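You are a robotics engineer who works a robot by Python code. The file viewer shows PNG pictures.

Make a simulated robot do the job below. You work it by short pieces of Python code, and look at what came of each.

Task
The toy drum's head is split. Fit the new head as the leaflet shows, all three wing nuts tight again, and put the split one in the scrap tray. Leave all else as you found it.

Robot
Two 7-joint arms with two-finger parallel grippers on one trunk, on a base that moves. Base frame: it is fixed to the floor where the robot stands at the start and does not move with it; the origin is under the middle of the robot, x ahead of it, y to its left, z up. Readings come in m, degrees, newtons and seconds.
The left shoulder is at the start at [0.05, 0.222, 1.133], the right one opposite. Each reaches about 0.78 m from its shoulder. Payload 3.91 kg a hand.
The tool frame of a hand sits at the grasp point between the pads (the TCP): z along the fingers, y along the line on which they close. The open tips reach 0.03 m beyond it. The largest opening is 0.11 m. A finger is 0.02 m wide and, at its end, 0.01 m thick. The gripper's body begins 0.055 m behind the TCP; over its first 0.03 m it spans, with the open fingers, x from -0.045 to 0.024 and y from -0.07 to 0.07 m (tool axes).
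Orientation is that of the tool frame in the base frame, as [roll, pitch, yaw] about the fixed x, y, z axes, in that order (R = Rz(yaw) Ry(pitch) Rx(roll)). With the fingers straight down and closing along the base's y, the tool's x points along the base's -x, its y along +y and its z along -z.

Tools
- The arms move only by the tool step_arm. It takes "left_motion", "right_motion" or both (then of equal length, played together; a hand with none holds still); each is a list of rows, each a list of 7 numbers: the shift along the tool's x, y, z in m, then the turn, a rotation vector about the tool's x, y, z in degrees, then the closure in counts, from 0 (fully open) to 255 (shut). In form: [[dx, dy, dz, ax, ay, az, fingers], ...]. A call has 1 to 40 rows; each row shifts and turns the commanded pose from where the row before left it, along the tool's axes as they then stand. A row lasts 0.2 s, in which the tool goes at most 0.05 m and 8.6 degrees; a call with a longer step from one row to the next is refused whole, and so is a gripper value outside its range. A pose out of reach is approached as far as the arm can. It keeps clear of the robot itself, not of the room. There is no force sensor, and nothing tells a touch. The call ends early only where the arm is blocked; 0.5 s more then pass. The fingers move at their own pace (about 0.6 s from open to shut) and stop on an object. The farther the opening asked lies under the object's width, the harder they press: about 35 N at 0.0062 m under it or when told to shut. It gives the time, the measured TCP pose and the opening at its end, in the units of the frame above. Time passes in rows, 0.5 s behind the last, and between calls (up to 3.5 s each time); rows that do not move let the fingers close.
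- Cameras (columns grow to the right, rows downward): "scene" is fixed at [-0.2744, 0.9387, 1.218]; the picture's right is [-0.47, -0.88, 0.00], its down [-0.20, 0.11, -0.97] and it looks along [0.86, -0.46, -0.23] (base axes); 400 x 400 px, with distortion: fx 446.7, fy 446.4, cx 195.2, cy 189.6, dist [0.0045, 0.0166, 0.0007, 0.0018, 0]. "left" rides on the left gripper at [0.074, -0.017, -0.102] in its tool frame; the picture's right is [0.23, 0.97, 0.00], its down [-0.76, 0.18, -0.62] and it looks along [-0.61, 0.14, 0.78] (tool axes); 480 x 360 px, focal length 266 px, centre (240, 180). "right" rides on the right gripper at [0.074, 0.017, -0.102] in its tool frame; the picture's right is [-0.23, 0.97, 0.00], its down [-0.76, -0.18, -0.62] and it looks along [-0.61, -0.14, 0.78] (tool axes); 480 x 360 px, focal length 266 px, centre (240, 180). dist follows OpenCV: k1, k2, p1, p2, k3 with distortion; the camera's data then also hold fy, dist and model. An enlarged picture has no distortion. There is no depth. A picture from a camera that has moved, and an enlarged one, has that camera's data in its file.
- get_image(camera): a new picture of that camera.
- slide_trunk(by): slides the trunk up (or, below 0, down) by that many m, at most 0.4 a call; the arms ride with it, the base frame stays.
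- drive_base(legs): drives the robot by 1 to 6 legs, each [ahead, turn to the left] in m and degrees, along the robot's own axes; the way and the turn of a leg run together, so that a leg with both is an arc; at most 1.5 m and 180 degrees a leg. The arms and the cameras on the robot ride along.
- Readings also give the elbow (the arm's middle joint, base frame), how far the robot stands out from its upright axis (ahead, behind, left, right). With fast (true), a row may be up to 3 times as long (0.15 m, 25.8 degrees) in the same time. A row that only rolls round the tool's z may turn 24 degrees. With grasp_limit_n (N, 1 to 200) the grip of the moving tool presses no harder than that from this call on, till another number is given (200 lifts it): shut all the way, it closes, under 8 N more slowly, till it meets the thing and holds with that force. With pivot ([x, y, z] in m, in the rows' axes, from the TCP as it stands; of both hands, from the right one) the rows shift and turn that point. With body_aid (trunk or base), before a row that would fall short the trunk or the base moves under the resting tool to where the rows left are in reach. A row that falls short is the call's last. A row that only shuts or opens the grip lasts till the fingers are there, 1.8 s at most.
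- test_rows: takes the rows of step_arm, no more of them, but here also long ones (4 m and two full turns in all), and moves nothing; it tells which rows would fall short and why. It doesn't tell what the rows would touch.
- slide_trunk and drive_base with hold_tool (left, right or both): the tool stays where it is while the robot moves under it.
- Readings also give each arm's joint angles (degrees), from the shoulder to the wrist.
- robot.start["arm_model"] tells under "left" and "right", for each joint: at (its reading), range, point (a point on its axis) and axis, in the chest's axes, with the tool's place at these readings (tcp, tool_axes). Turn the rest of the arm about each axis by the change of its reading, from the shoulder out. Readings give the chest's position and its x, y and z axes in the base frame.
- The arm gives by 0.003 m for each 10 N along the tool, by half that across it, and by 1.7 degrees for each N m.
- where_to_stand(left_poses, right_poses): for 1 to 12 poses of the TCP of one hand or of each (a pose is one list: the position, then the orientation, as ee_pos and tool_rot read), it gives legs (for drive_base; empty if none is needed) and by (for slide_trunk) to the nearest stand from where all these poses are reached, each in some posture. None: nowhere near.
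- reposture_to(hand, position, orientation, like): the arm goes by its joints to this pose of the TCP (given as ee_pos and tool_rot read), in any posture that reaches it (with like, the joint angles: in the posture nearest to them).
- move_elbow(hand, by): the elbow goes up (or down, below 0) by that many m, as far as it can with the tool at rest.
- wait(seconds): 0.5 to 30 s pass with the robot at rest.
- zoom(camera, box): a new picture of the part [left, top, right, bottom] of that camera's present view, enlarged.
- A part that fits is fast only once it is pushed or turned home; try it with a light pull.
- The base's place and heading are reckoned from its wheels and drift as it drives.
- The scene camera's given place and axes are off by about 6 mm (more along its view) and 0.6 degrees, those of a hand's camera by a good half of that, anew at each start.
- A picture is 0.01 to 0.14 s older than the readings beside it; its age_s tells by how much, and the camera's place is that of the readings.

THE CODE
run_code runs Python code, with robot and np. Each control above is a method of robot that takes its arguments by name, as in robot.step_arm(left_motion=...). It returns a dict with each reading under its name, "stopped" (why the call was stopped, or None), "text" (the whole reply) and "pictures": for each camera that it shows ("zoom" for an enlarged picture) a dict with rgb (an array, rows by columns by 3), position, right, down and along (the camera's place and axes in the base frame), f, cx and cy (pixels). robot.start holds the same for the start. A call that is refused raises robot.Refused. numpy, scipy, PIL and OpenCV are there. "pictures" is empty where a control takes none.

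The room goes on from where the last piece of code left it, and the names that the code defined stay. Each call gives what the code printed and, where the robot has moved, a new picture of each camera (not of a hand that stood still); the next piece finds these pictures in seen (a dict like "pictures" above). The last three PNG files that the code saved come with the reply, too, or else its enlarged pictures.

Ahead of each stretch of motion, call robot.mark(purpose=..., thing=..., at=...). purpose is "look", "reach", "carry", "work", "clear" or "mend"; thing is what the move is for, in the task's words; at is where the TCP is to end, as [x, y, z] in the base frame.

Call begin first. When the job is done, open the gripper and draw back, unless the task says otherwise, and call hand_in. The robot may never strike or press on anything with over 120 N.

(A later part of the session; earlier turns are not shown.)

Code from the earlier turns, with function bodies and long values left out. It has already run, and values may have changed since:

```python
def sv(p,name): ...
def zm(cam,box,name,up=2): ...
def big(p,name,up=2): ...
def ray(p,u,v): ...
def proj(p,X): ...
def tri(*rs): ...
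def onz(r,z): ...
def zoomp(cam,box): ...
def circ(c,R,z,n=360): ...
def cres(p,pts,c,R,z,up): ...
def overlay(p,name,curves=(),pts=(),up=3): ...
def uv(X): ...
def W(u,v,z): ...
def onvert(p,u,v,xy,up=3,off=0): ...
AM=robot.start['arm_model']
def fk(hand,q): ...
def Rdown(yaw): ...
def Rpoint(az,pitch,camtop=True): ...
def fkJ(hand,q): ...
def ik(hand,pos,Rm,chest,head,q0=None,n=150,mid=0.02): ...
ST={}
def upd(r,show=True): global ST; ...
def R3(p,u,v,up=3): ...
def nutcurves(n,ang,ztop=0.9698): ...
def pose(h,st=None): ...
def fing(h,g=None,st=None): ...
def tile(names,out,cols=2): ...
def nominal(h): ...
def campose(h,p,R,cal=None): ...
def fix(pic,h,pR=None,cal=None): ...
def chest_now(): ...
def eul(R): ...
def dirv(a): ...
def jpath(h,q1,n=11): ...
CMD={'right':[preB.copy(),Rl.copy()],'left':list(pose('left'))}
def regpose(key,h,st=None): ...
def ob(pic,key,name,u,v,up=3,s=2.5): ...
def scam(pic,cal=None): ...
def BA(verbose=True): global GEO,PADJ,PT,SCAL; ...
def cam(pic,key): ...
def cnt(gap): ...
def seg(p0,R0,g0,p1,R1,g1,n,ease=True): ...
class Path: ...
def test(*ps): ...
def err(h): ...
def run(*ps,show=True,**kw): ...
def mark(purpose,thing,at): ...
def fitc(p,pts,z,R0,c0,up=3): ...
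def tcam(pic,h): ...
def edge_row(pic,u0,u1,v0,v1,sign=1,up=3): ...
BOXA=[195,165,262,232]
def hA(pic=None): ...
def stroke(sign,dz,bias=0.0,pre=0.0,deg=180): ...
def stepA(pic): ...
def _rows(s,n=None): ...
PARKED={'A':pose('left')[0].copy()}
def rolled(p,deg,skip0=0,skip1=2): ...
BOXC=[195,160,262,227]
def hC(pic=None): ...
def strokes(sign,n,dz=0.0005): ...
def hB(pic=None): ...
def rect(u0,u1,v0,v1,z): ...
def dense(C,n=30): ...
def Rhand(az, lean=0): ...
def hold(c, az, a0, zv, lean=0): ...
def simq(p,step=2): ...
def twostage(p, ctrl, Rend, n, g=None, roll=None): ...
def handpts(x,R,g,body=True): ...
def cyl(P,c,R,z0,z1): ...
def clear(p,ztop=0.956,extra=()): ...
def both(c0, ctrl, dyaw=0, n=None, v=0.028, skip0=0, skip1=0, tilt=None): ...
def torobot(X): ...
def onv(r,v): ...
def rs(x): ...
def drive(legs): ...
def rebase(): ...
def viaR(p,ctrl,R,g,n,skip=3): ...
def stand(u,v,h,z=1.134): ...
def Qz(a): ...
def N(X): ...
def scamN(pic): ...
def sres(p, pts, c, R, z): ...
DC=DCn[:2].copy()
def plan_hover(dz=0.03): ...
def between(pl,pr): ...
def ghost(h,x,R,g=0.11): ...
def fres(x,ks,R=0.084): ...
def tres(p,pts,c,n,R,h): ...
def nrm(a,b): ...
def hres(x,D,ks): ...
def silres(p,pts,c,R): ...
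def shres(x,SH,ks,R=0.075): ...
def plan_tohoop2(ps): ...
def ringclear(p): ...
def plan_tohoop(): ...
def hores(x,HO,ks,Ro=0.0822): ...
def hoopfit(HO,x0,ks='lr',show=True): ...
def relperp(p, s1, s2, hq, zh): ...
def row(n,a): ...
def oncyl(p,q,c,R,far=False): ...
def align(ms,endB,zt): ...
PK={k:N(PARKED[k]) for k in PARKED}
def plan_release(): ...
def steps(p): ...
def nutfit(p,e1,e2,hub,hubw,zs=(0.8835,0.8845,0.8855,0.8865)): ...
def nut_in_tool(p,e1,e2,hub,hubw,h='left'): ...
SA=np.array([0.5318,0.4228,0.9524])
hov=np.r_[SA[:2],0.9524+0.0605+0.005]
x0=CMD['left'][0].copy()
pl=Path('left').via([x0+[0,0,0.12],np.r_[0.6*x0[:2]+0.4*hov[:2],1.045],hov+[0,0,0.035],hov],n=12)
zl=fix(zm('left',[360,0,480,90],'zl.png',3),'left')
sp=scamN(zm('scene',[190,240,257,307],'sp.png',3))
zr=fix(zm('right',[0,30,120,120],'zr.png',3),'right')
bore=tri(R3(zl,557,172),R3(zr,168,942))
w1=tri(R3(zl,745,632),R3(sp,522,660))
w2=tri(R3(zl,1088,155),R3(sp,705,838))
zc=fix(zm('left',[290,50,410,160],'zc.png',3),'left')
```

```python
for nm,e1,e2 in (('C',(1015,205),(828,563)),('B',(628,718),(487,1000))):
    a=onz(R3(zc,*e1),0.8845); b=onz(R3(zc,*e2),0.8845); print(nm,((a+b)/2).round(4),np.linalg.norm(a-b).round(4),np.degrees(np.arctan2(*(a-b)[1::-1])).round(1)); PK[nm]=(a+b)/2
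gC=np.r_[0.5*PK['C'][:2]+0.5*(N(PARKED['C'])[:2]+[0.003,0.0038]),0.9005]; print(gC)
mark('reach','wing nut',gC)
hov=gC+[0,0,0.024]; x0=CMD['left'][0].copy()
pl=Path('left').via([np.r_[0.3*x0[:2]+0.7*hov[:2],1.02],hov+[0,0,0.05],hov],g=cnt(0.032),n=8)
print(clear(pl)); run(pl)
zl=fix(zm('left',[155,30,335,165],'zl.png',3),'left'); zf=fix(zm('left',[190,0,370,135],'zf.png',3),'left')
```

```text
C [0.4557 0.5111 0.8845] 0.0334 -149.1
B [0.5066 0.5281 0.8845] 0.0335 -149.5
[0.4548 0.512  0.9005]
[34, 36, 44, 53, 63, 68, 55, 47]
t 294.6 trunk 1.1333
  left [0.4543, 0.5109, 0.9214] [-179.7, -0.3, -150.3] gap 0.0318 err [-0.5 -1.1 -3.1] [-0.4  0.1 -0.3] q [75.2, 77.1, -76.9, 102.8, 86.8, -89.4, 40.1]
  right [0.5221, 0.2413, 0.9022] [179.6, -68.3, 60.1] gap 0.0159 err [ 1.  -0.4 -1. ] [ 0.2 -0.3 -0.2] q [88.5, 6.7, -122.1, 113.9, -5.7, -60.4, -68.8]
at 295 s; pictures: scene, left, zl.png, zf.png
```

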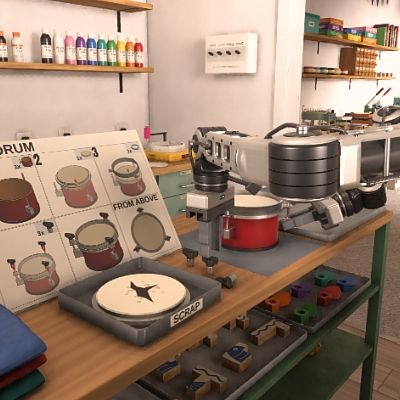

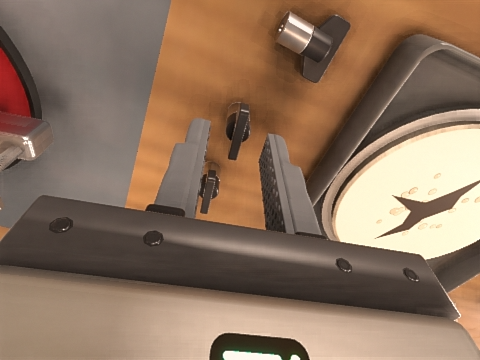

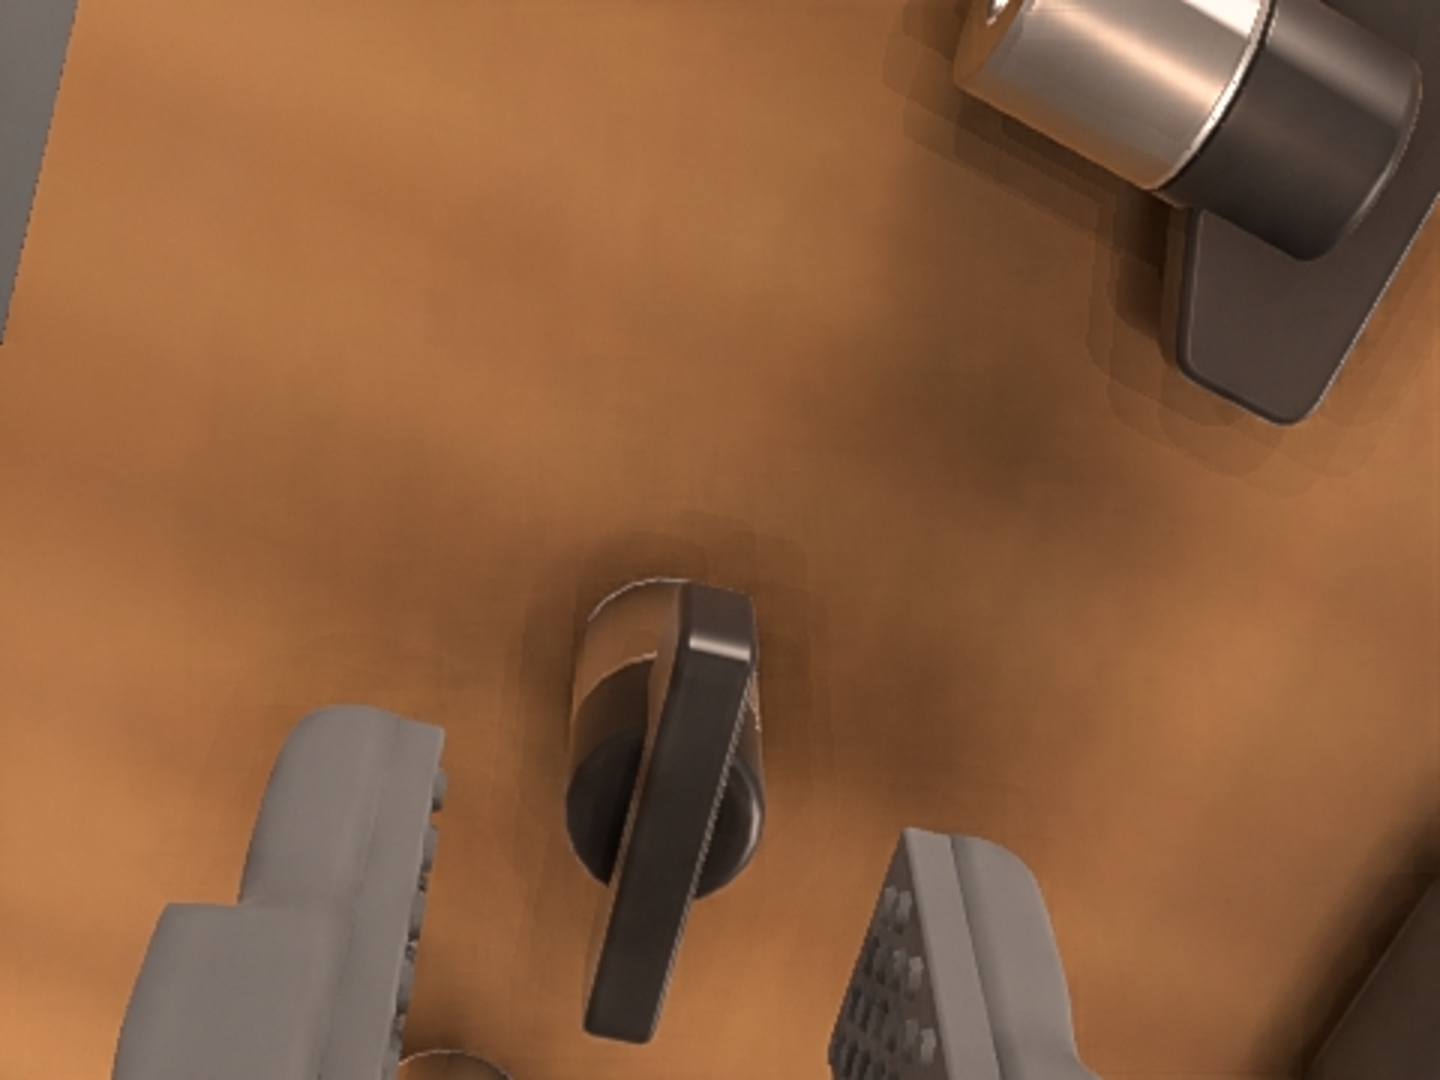

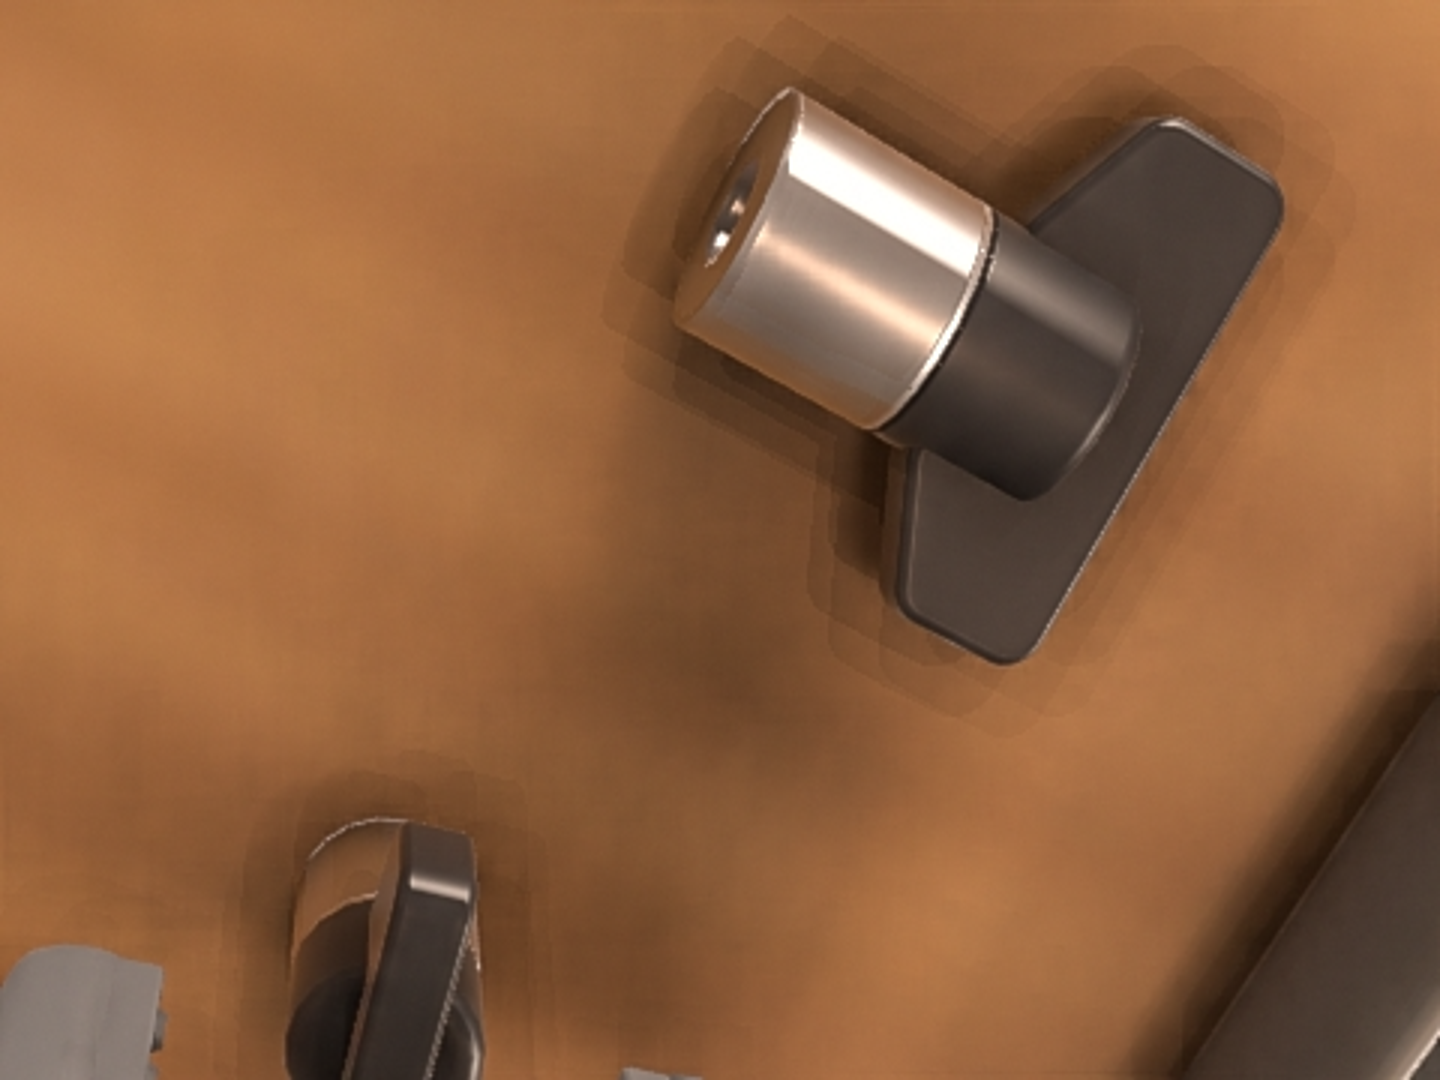

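```python
t=nut_in_tool(zl,(720,647),(620,1038),(665,812),[(566,800),(764,815)]); x,R=pose('left'); print(x+R@t)
zfall=[zf]; zfall1=fix(zm('left',[260,0,360,90],'zf.png',3),'left')
print(ST['chest position'],ST['trunk travel left (down, up)'])
```

```text
top in tool [-0.1  1.5 37. ] hub [-0.1  1.3 43.8] angle -0.5 len 0.0339
[0.4536 0.512  0.8844]
[0.172, 0.0183, 1.1333] [-0.376, 0.107]
at 295 s; pictures: zf.png
```

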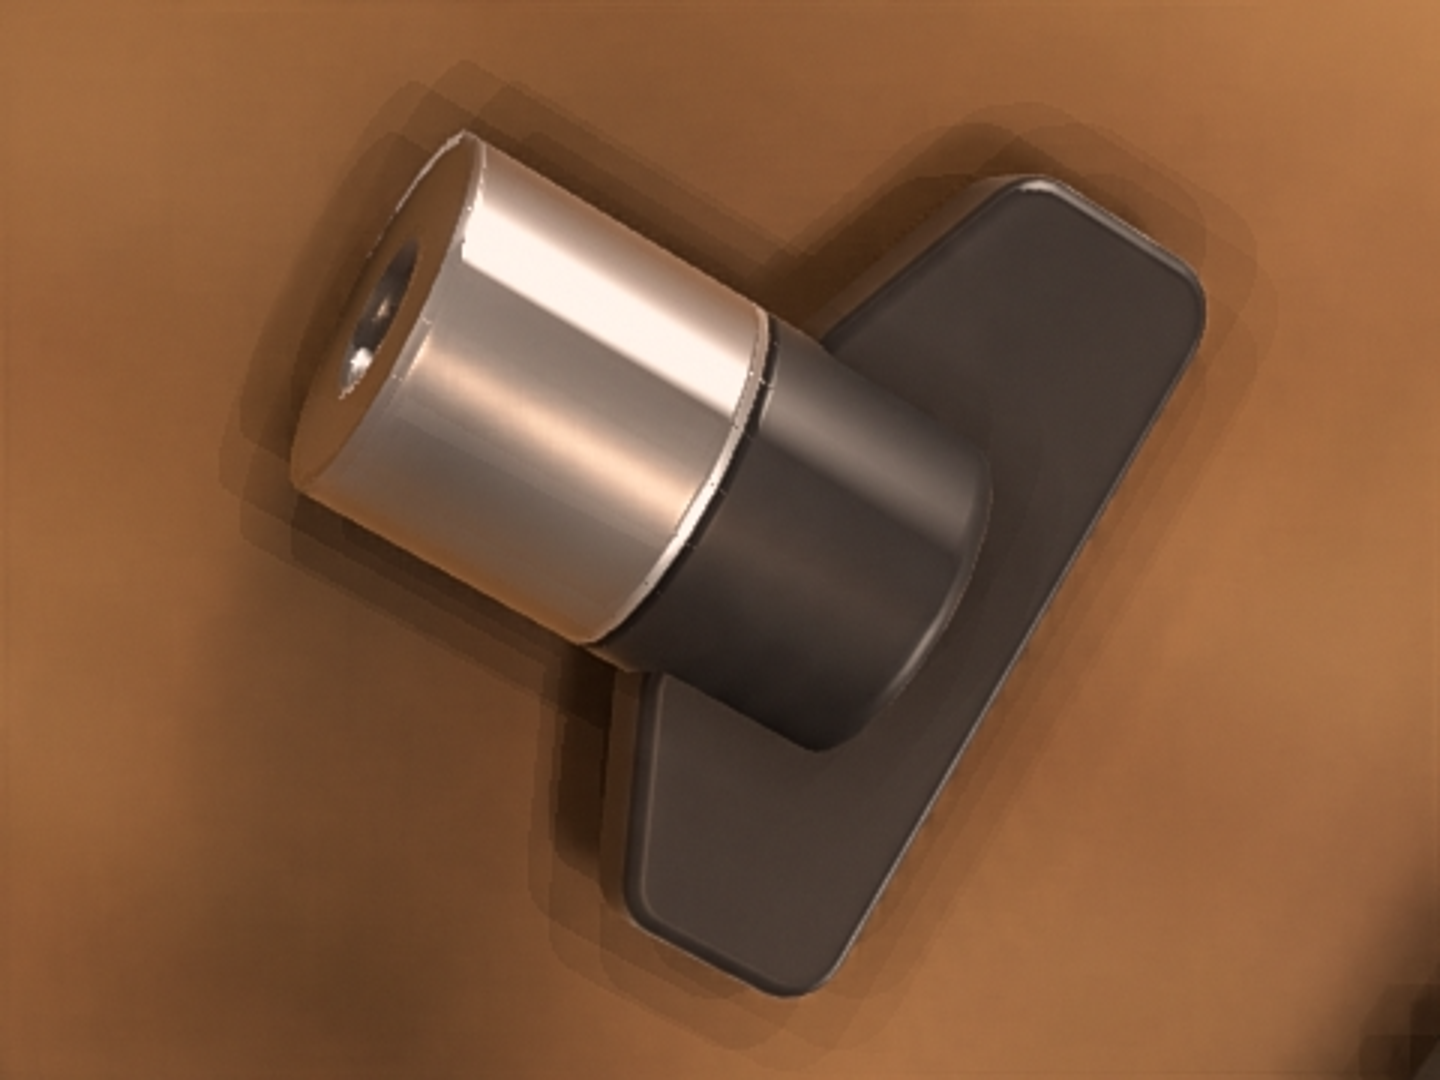

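```python
x0,R0=CMD['left']; tg=x0+R0@[0,0.0015,0.0225]
pl=Path('left').via([tg+[0,0,0.012],tg],n=3); run(pl)
zl=fix(zm('left',[185,95,305,185],'zl.png',3),'left'); zfall2=fix(zm('left',[260,0,360,90],'zf.png',3),'left'); sp=scamN(zm('scene',[178,228,245,295],'sp.png',3))
```

```text
t 295.6 trunk 1.1355
  left [0.4557, 0.5106, 0.8992] [-179.7, -0.3, -150.3] gap 0.0318 err [ 1.7 -2.7 -2.8] [-0.4  0.1 -0.3] q [73.5, 76.9, -79.6, 102.4, 85.5, -85.2, 40.0]
  right [0.5221, 0.2413, 0.9022] [179.6, -68.3, 60.1] gap 0.0159 err [ 1.  -0.4 -1. ] [ 0.2 -0.3 -0.2] q [88.1, 6.6, -122.3, 113.6, -6.2, -60.4, -68.7]
at 296 s; pictures: scene, left, zl.png, zf.png, sp.png
```

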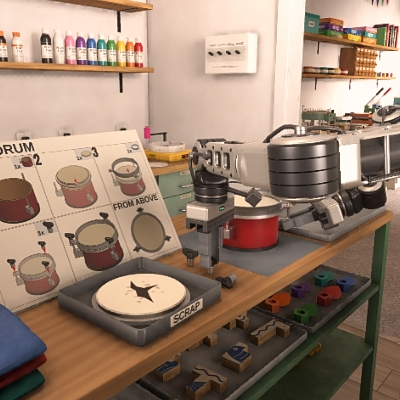

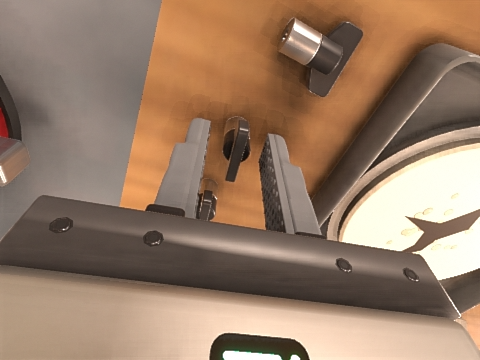

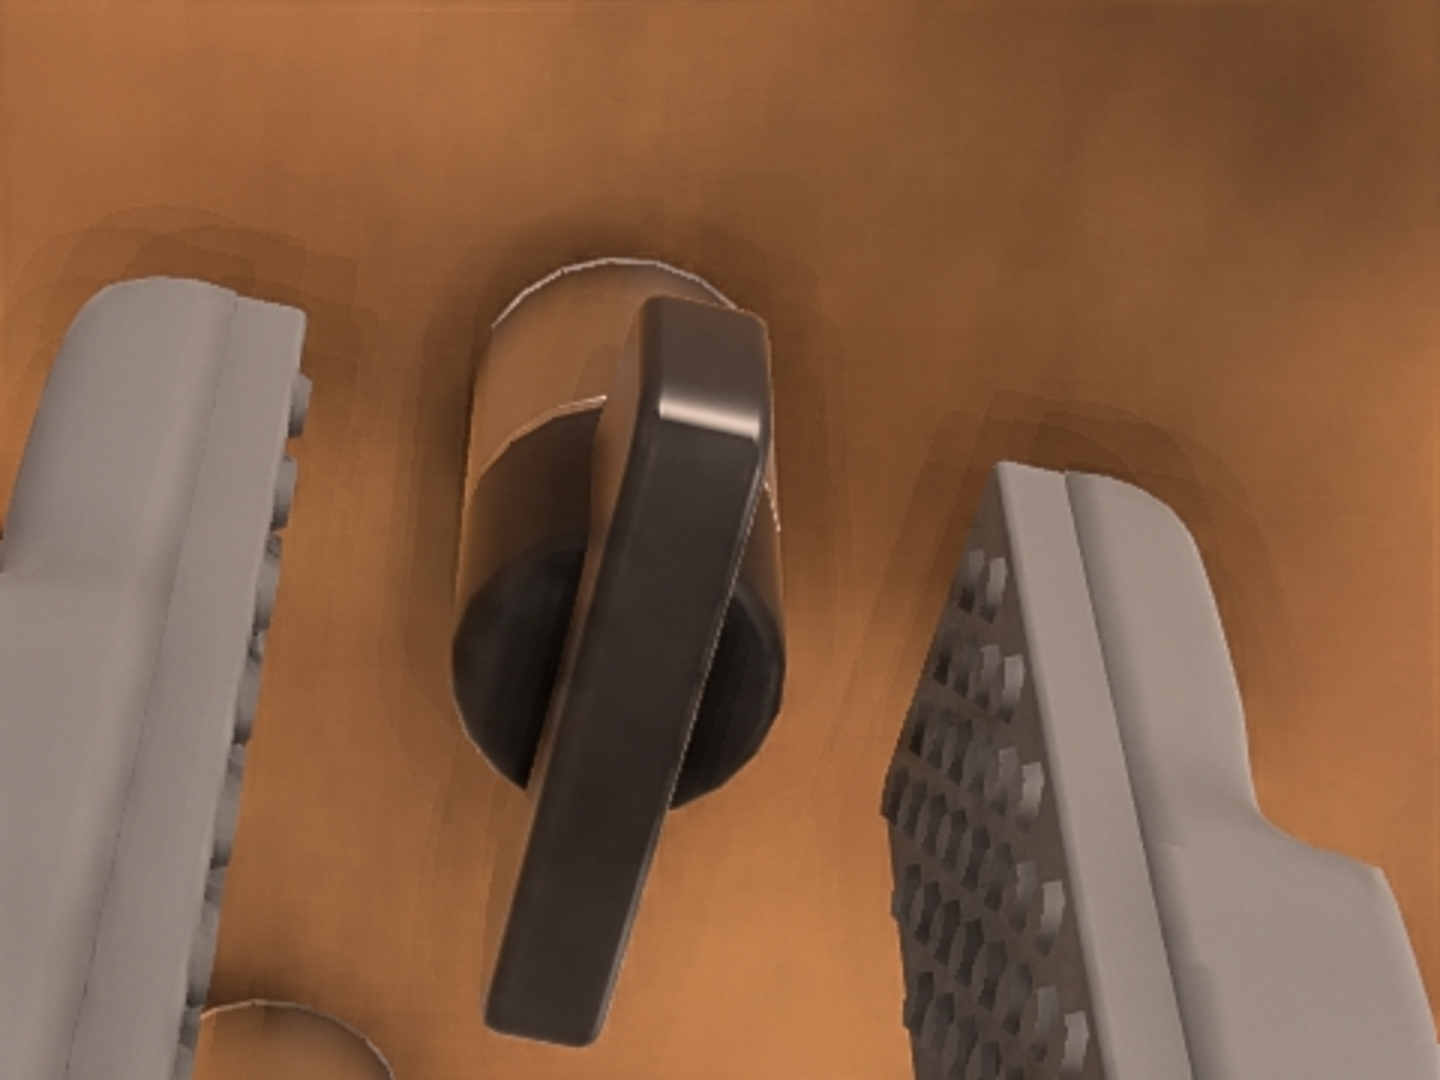

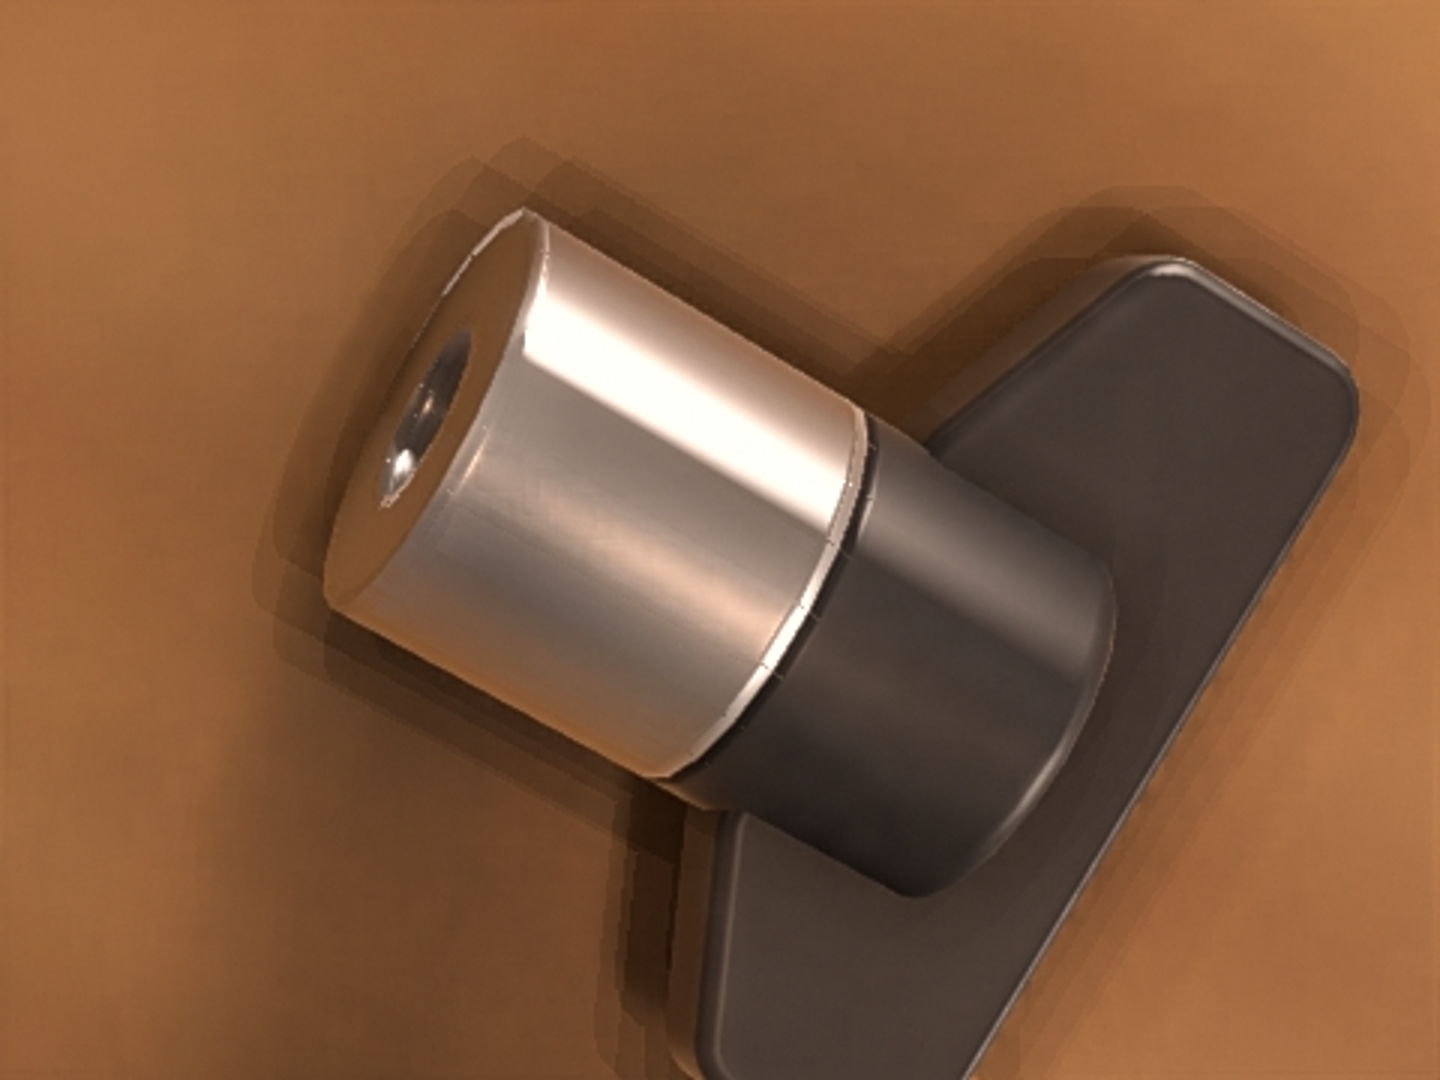

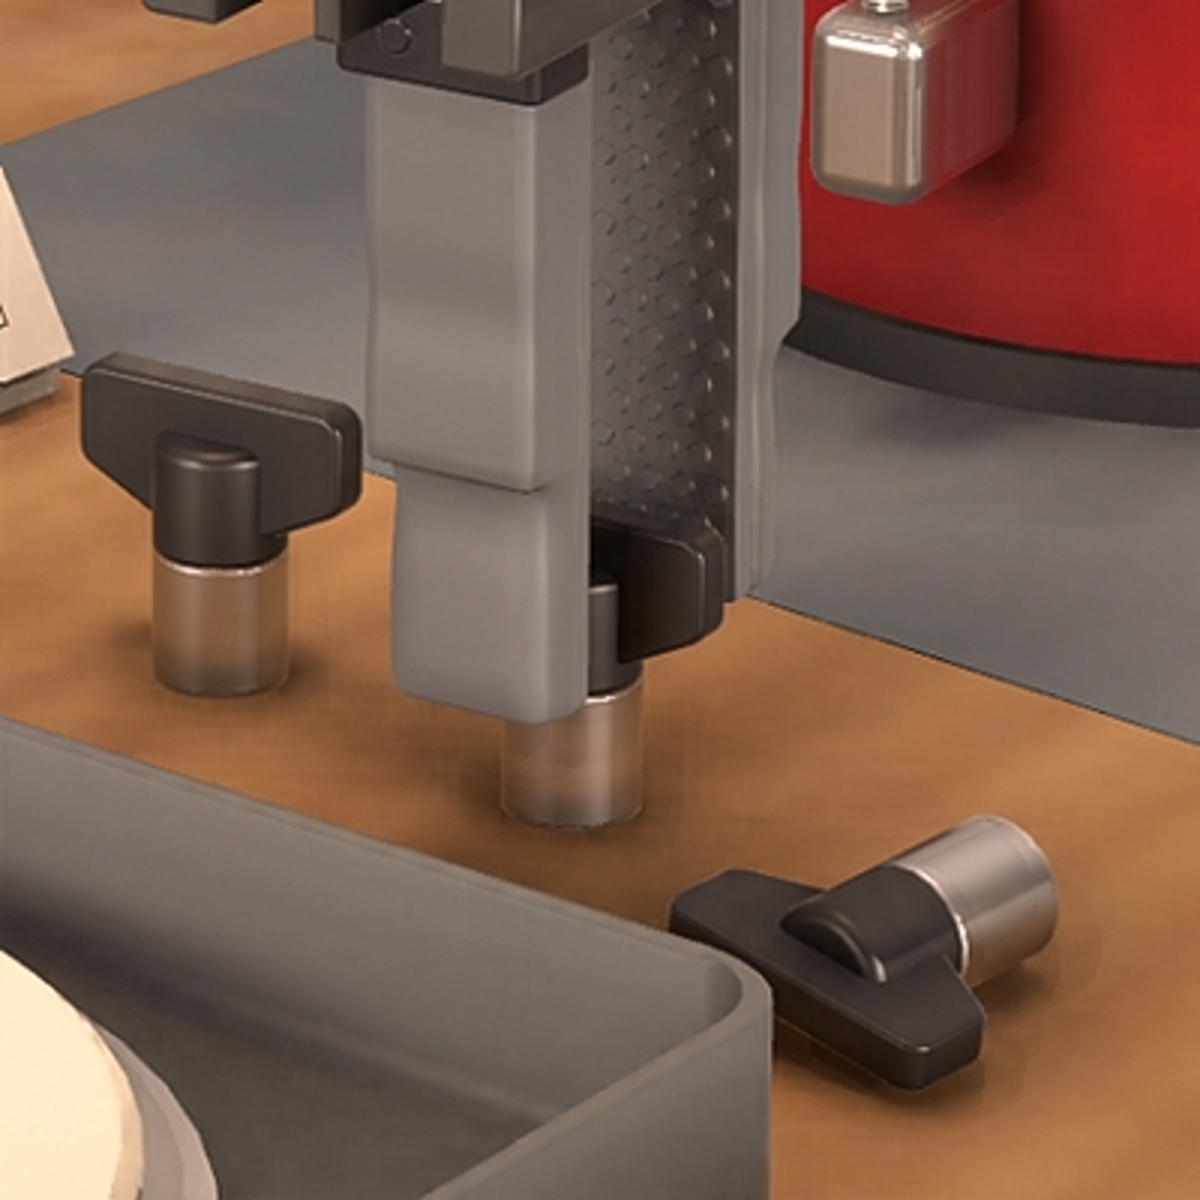

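```python
t=nut_in_tool(zl,(708,418),(543,1040),(618,672),[(452,660),(785,675)])
assert abs(t[1])<0.002 and abs(t[0])<0.002
run(Path('left').grip(255),grasp_limit_n=6)
zl=fix(zm('left',[185,95,305,185],'zl.png',3),'left'); sp=scamN(zm('scene',[178,228,245,295],'sp.png',3))
```

```text
top in tool [-0.6  0.7 14.8] hub [-0.7  0.6 21.6] angle -0.5 len 0.0339
t 297.2 trunk 1.1355
  left [0.4561, 0.511, 0.8993] [-179.7, -0.2, -150.3] gap 0.0146 err [ 2.1 -2.3 -2.7] [-0.4  0.  -0.3] q [73.5, 76.8, -79.6, 102.2, 85.5, -85.2, 39.9]
  right [0.5221, 0.2413, 0.9022] [179.6, -68.3, 60.1] gap 0.0159 err [ 1.  -0.4 -1. ] [ 0.2 -0.3 -0.2] q [88.1, 6.6, -122.3, 113.6, -6.2, -60.4, -68.7]
at 297 s; pictures: scene, left, zl.png, sp.png
```

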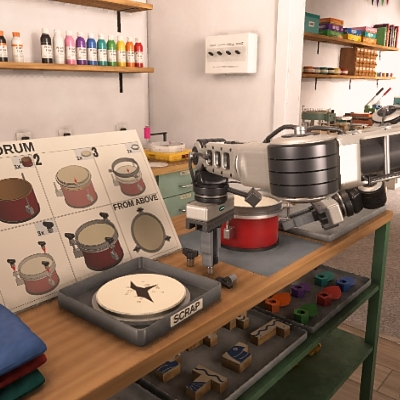

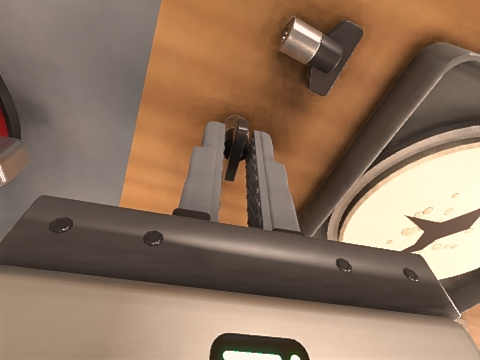

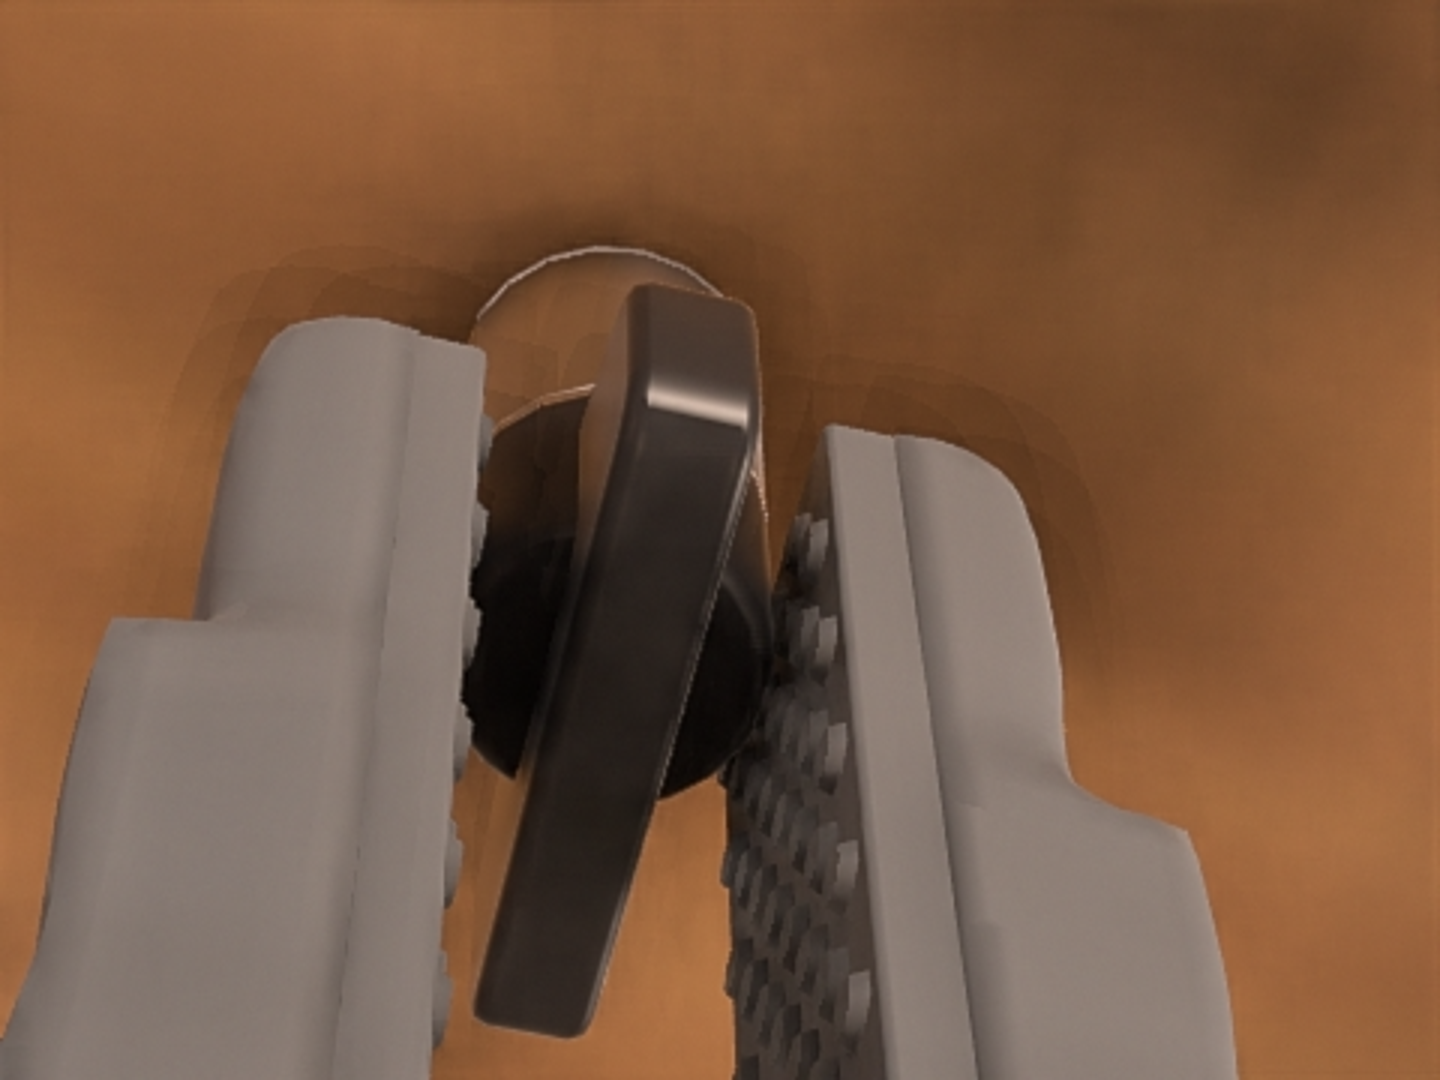

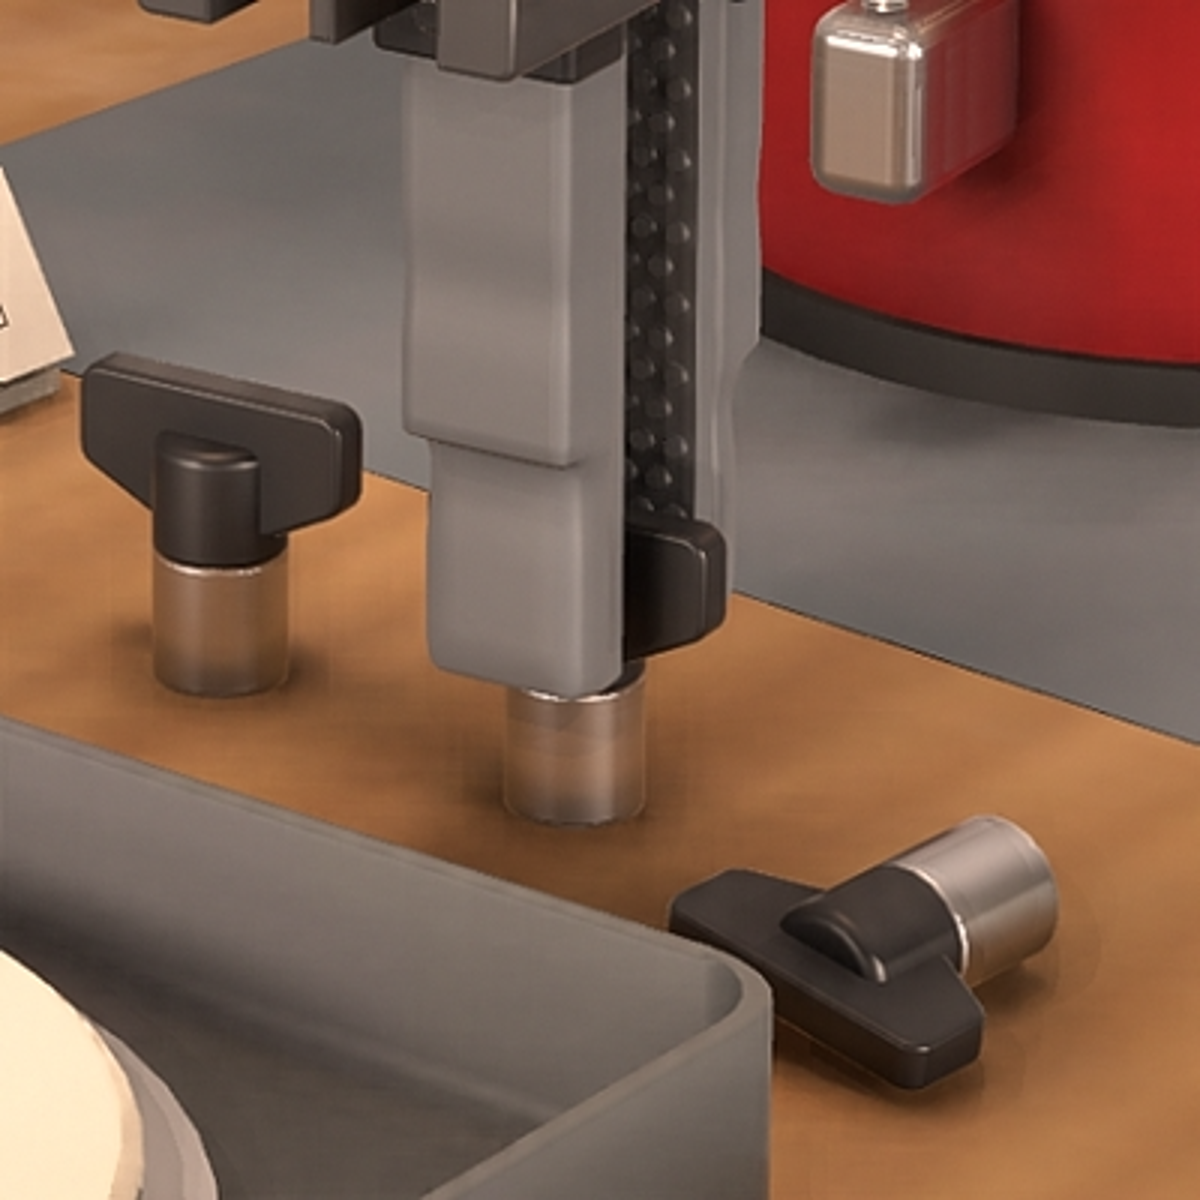

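```python
SC=np.array([0.6767,0.3397,0.9524]); mark('carry','wing nut',np.r_[SC[:2],0.995])
pl=Path('left').grip(255); pl.to(pl.p+[0,0,0.014],n=2); run(pl,grasp_limit_n=20)
zl=fix(zm('left',[185,95,305,185],'zl.png',3),'left'); sp=scamN(zm('scene',[178,228,245,295],'sp.png',3))
```

```text
t 298.2 trunk 1.1355
  left [0.4545, 0.5117, 0.9139] [-179.8, -0.3, -150.3] gap 0.0145 err [ 0.5 -1.6 -2.1] [-0.3  0.2 -0.3] q [74.8, 77.1, -78.4, 102.6, 86.3, -87.5, 39.9]
  right [0.5221, 0.2413, 0.9022] [179.6, -68.3, 60.1] gap 0.0159 err [ 1.  -0.4 -1. ] [ 0.2 -0.3 -0.2] q [88.1, 6.6, -122.3, 113.6, -6.2, -60.4, -68.7]
at 298 s; pictures: scene, left, zl.png, sp.png
```

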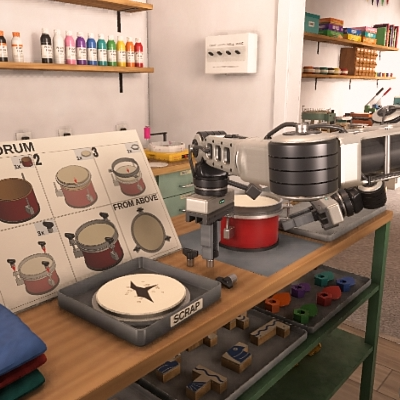

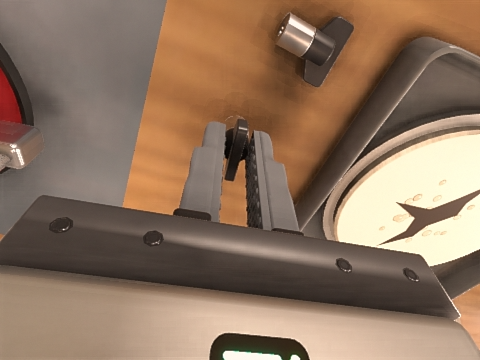

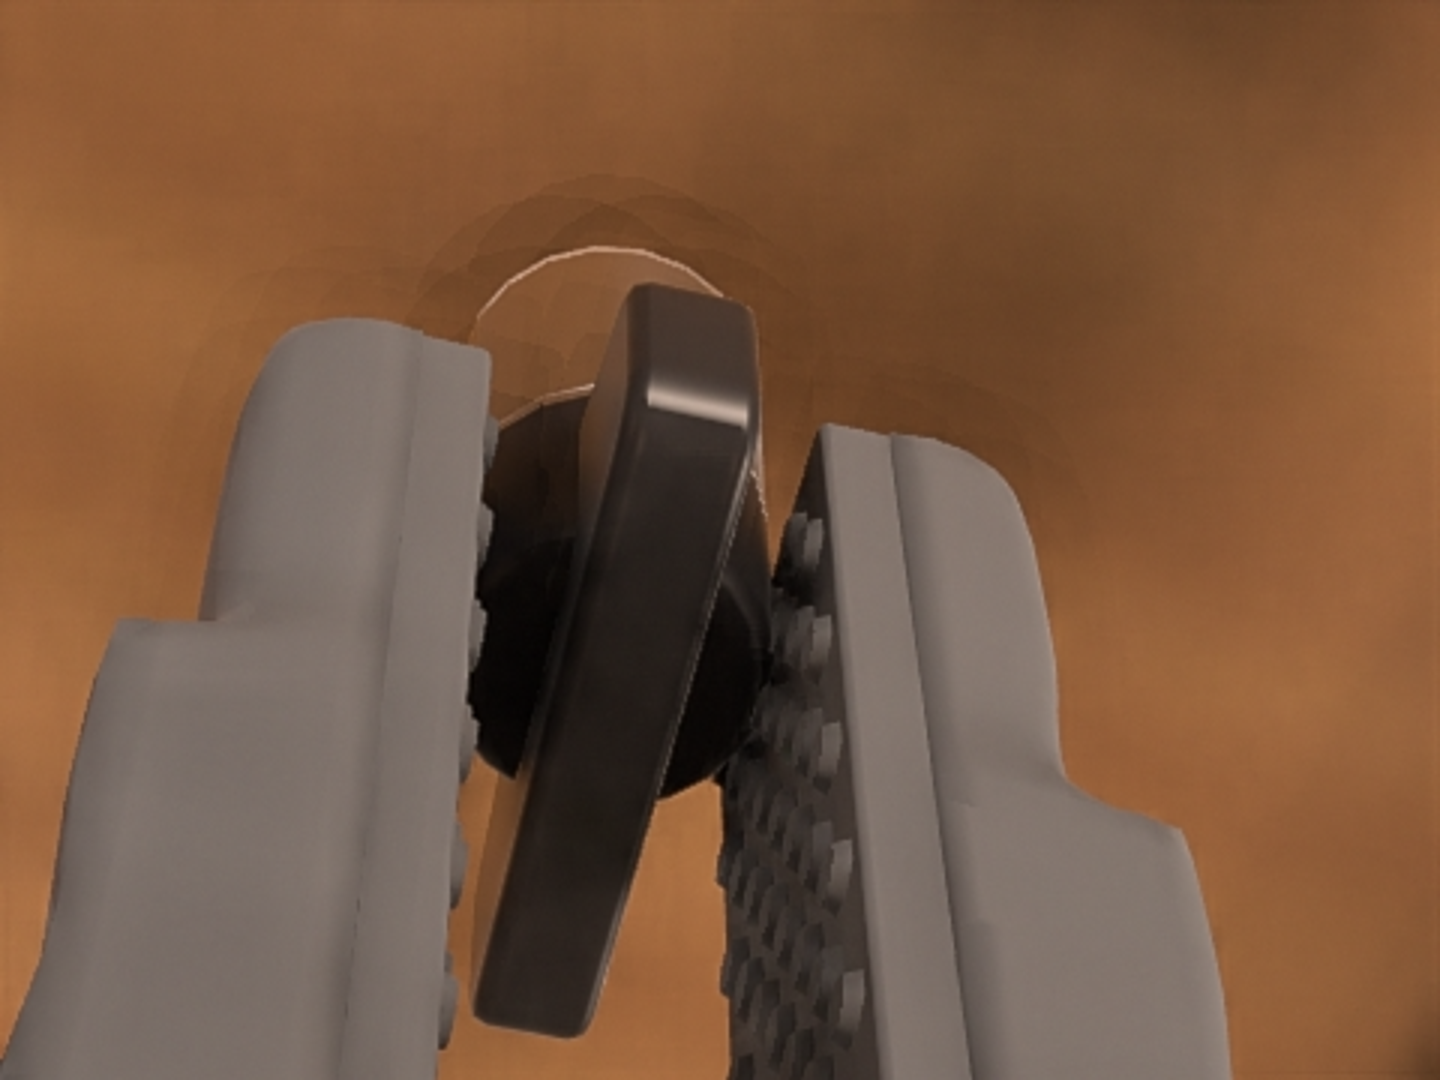

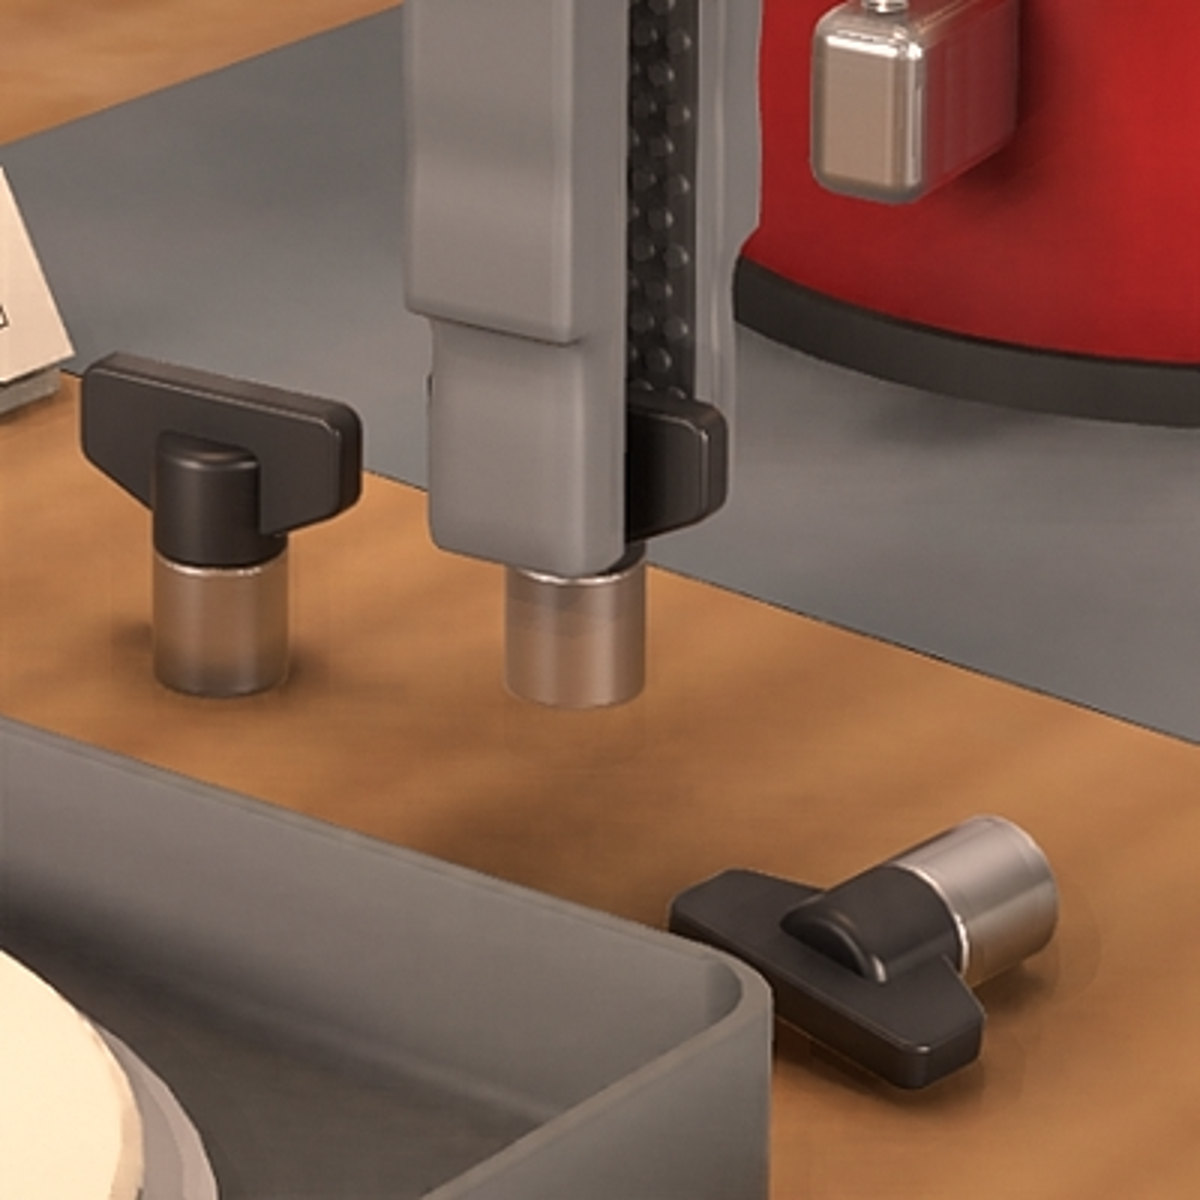

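```python
heldC=zl; NT=nut_in_tool(zl,(698,406),(532,1030),(607,662),[(441,650),(774,665)])
x0=CMD['left'][0].copy(); hov=np.r_[SC[:2]+[-0.0006,0.0012],0.9524+0.0508+0.007+0.002]
pl=Path('left').via([x0+[0,0,0.13],np.r_[0.85*x0[:2]+0.15*hov[:2],1.045],np.r_[0.1*x0[:2]+0.9*hov[:2],1.04],hov+[0,0,0.03],hov],n=15)
print([(round(float(np.linalg.norm(q[0][:2]-DC)),3),round(float(q[0][2]-0.053),3)) for q in pl.pts]); r=test(pl); assert 'every row' in r['text']
run(pl,grasp_limit_n=20)
zl=fix(zm('left',[185,60,305,150],'zl.png',3),'left'); sC=scamN(zm('scene',BOXC,'sC.png',3))
```

```text
top in tool [-0.2  0.1 14.9] hub [-0.4 -0.  21.7] angle -0.3 len 0.0339
[(0.214, 0.878), (0.213, 0.897), (0.209, 0.919), (0.199, 0.942), (0.18, 0.961), (0.155, 0.973), (0.128, 0.98), (0.103, 0.984), (0.08, 0.985), (0.065, 0.986), (0.061, 0.985), (0.068, 0.983), (0.081, 0.98), (0.093, 0.972), (0.097, 0.959)]
15 rows: every row is in reach
t 301.5 trunk 1.1383
  left [0.6756, 0.3397, 1.0111] [-179.8, -0.3, -150.3] gap 0.0145 err [-0.5 -1.2 -1.1] [-0.3  0.2 -0.3] q [91.2, 24.2, -77.8, 59.9, 84.8, -101.4, 49.9]
  right [0.5222, 0.2413, 0.9022] [179.5, -68.3, 60.1] gap 0.0159 err [ 1.1 -0.4 -1. ] [ 0.2 -0.3 -0.3] q [88.2, 6.4, -122.5, 113.5, -6.2, -60.5, -68.4]
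at 302 s; pictures: scene, left, zl.png, sC.png
```

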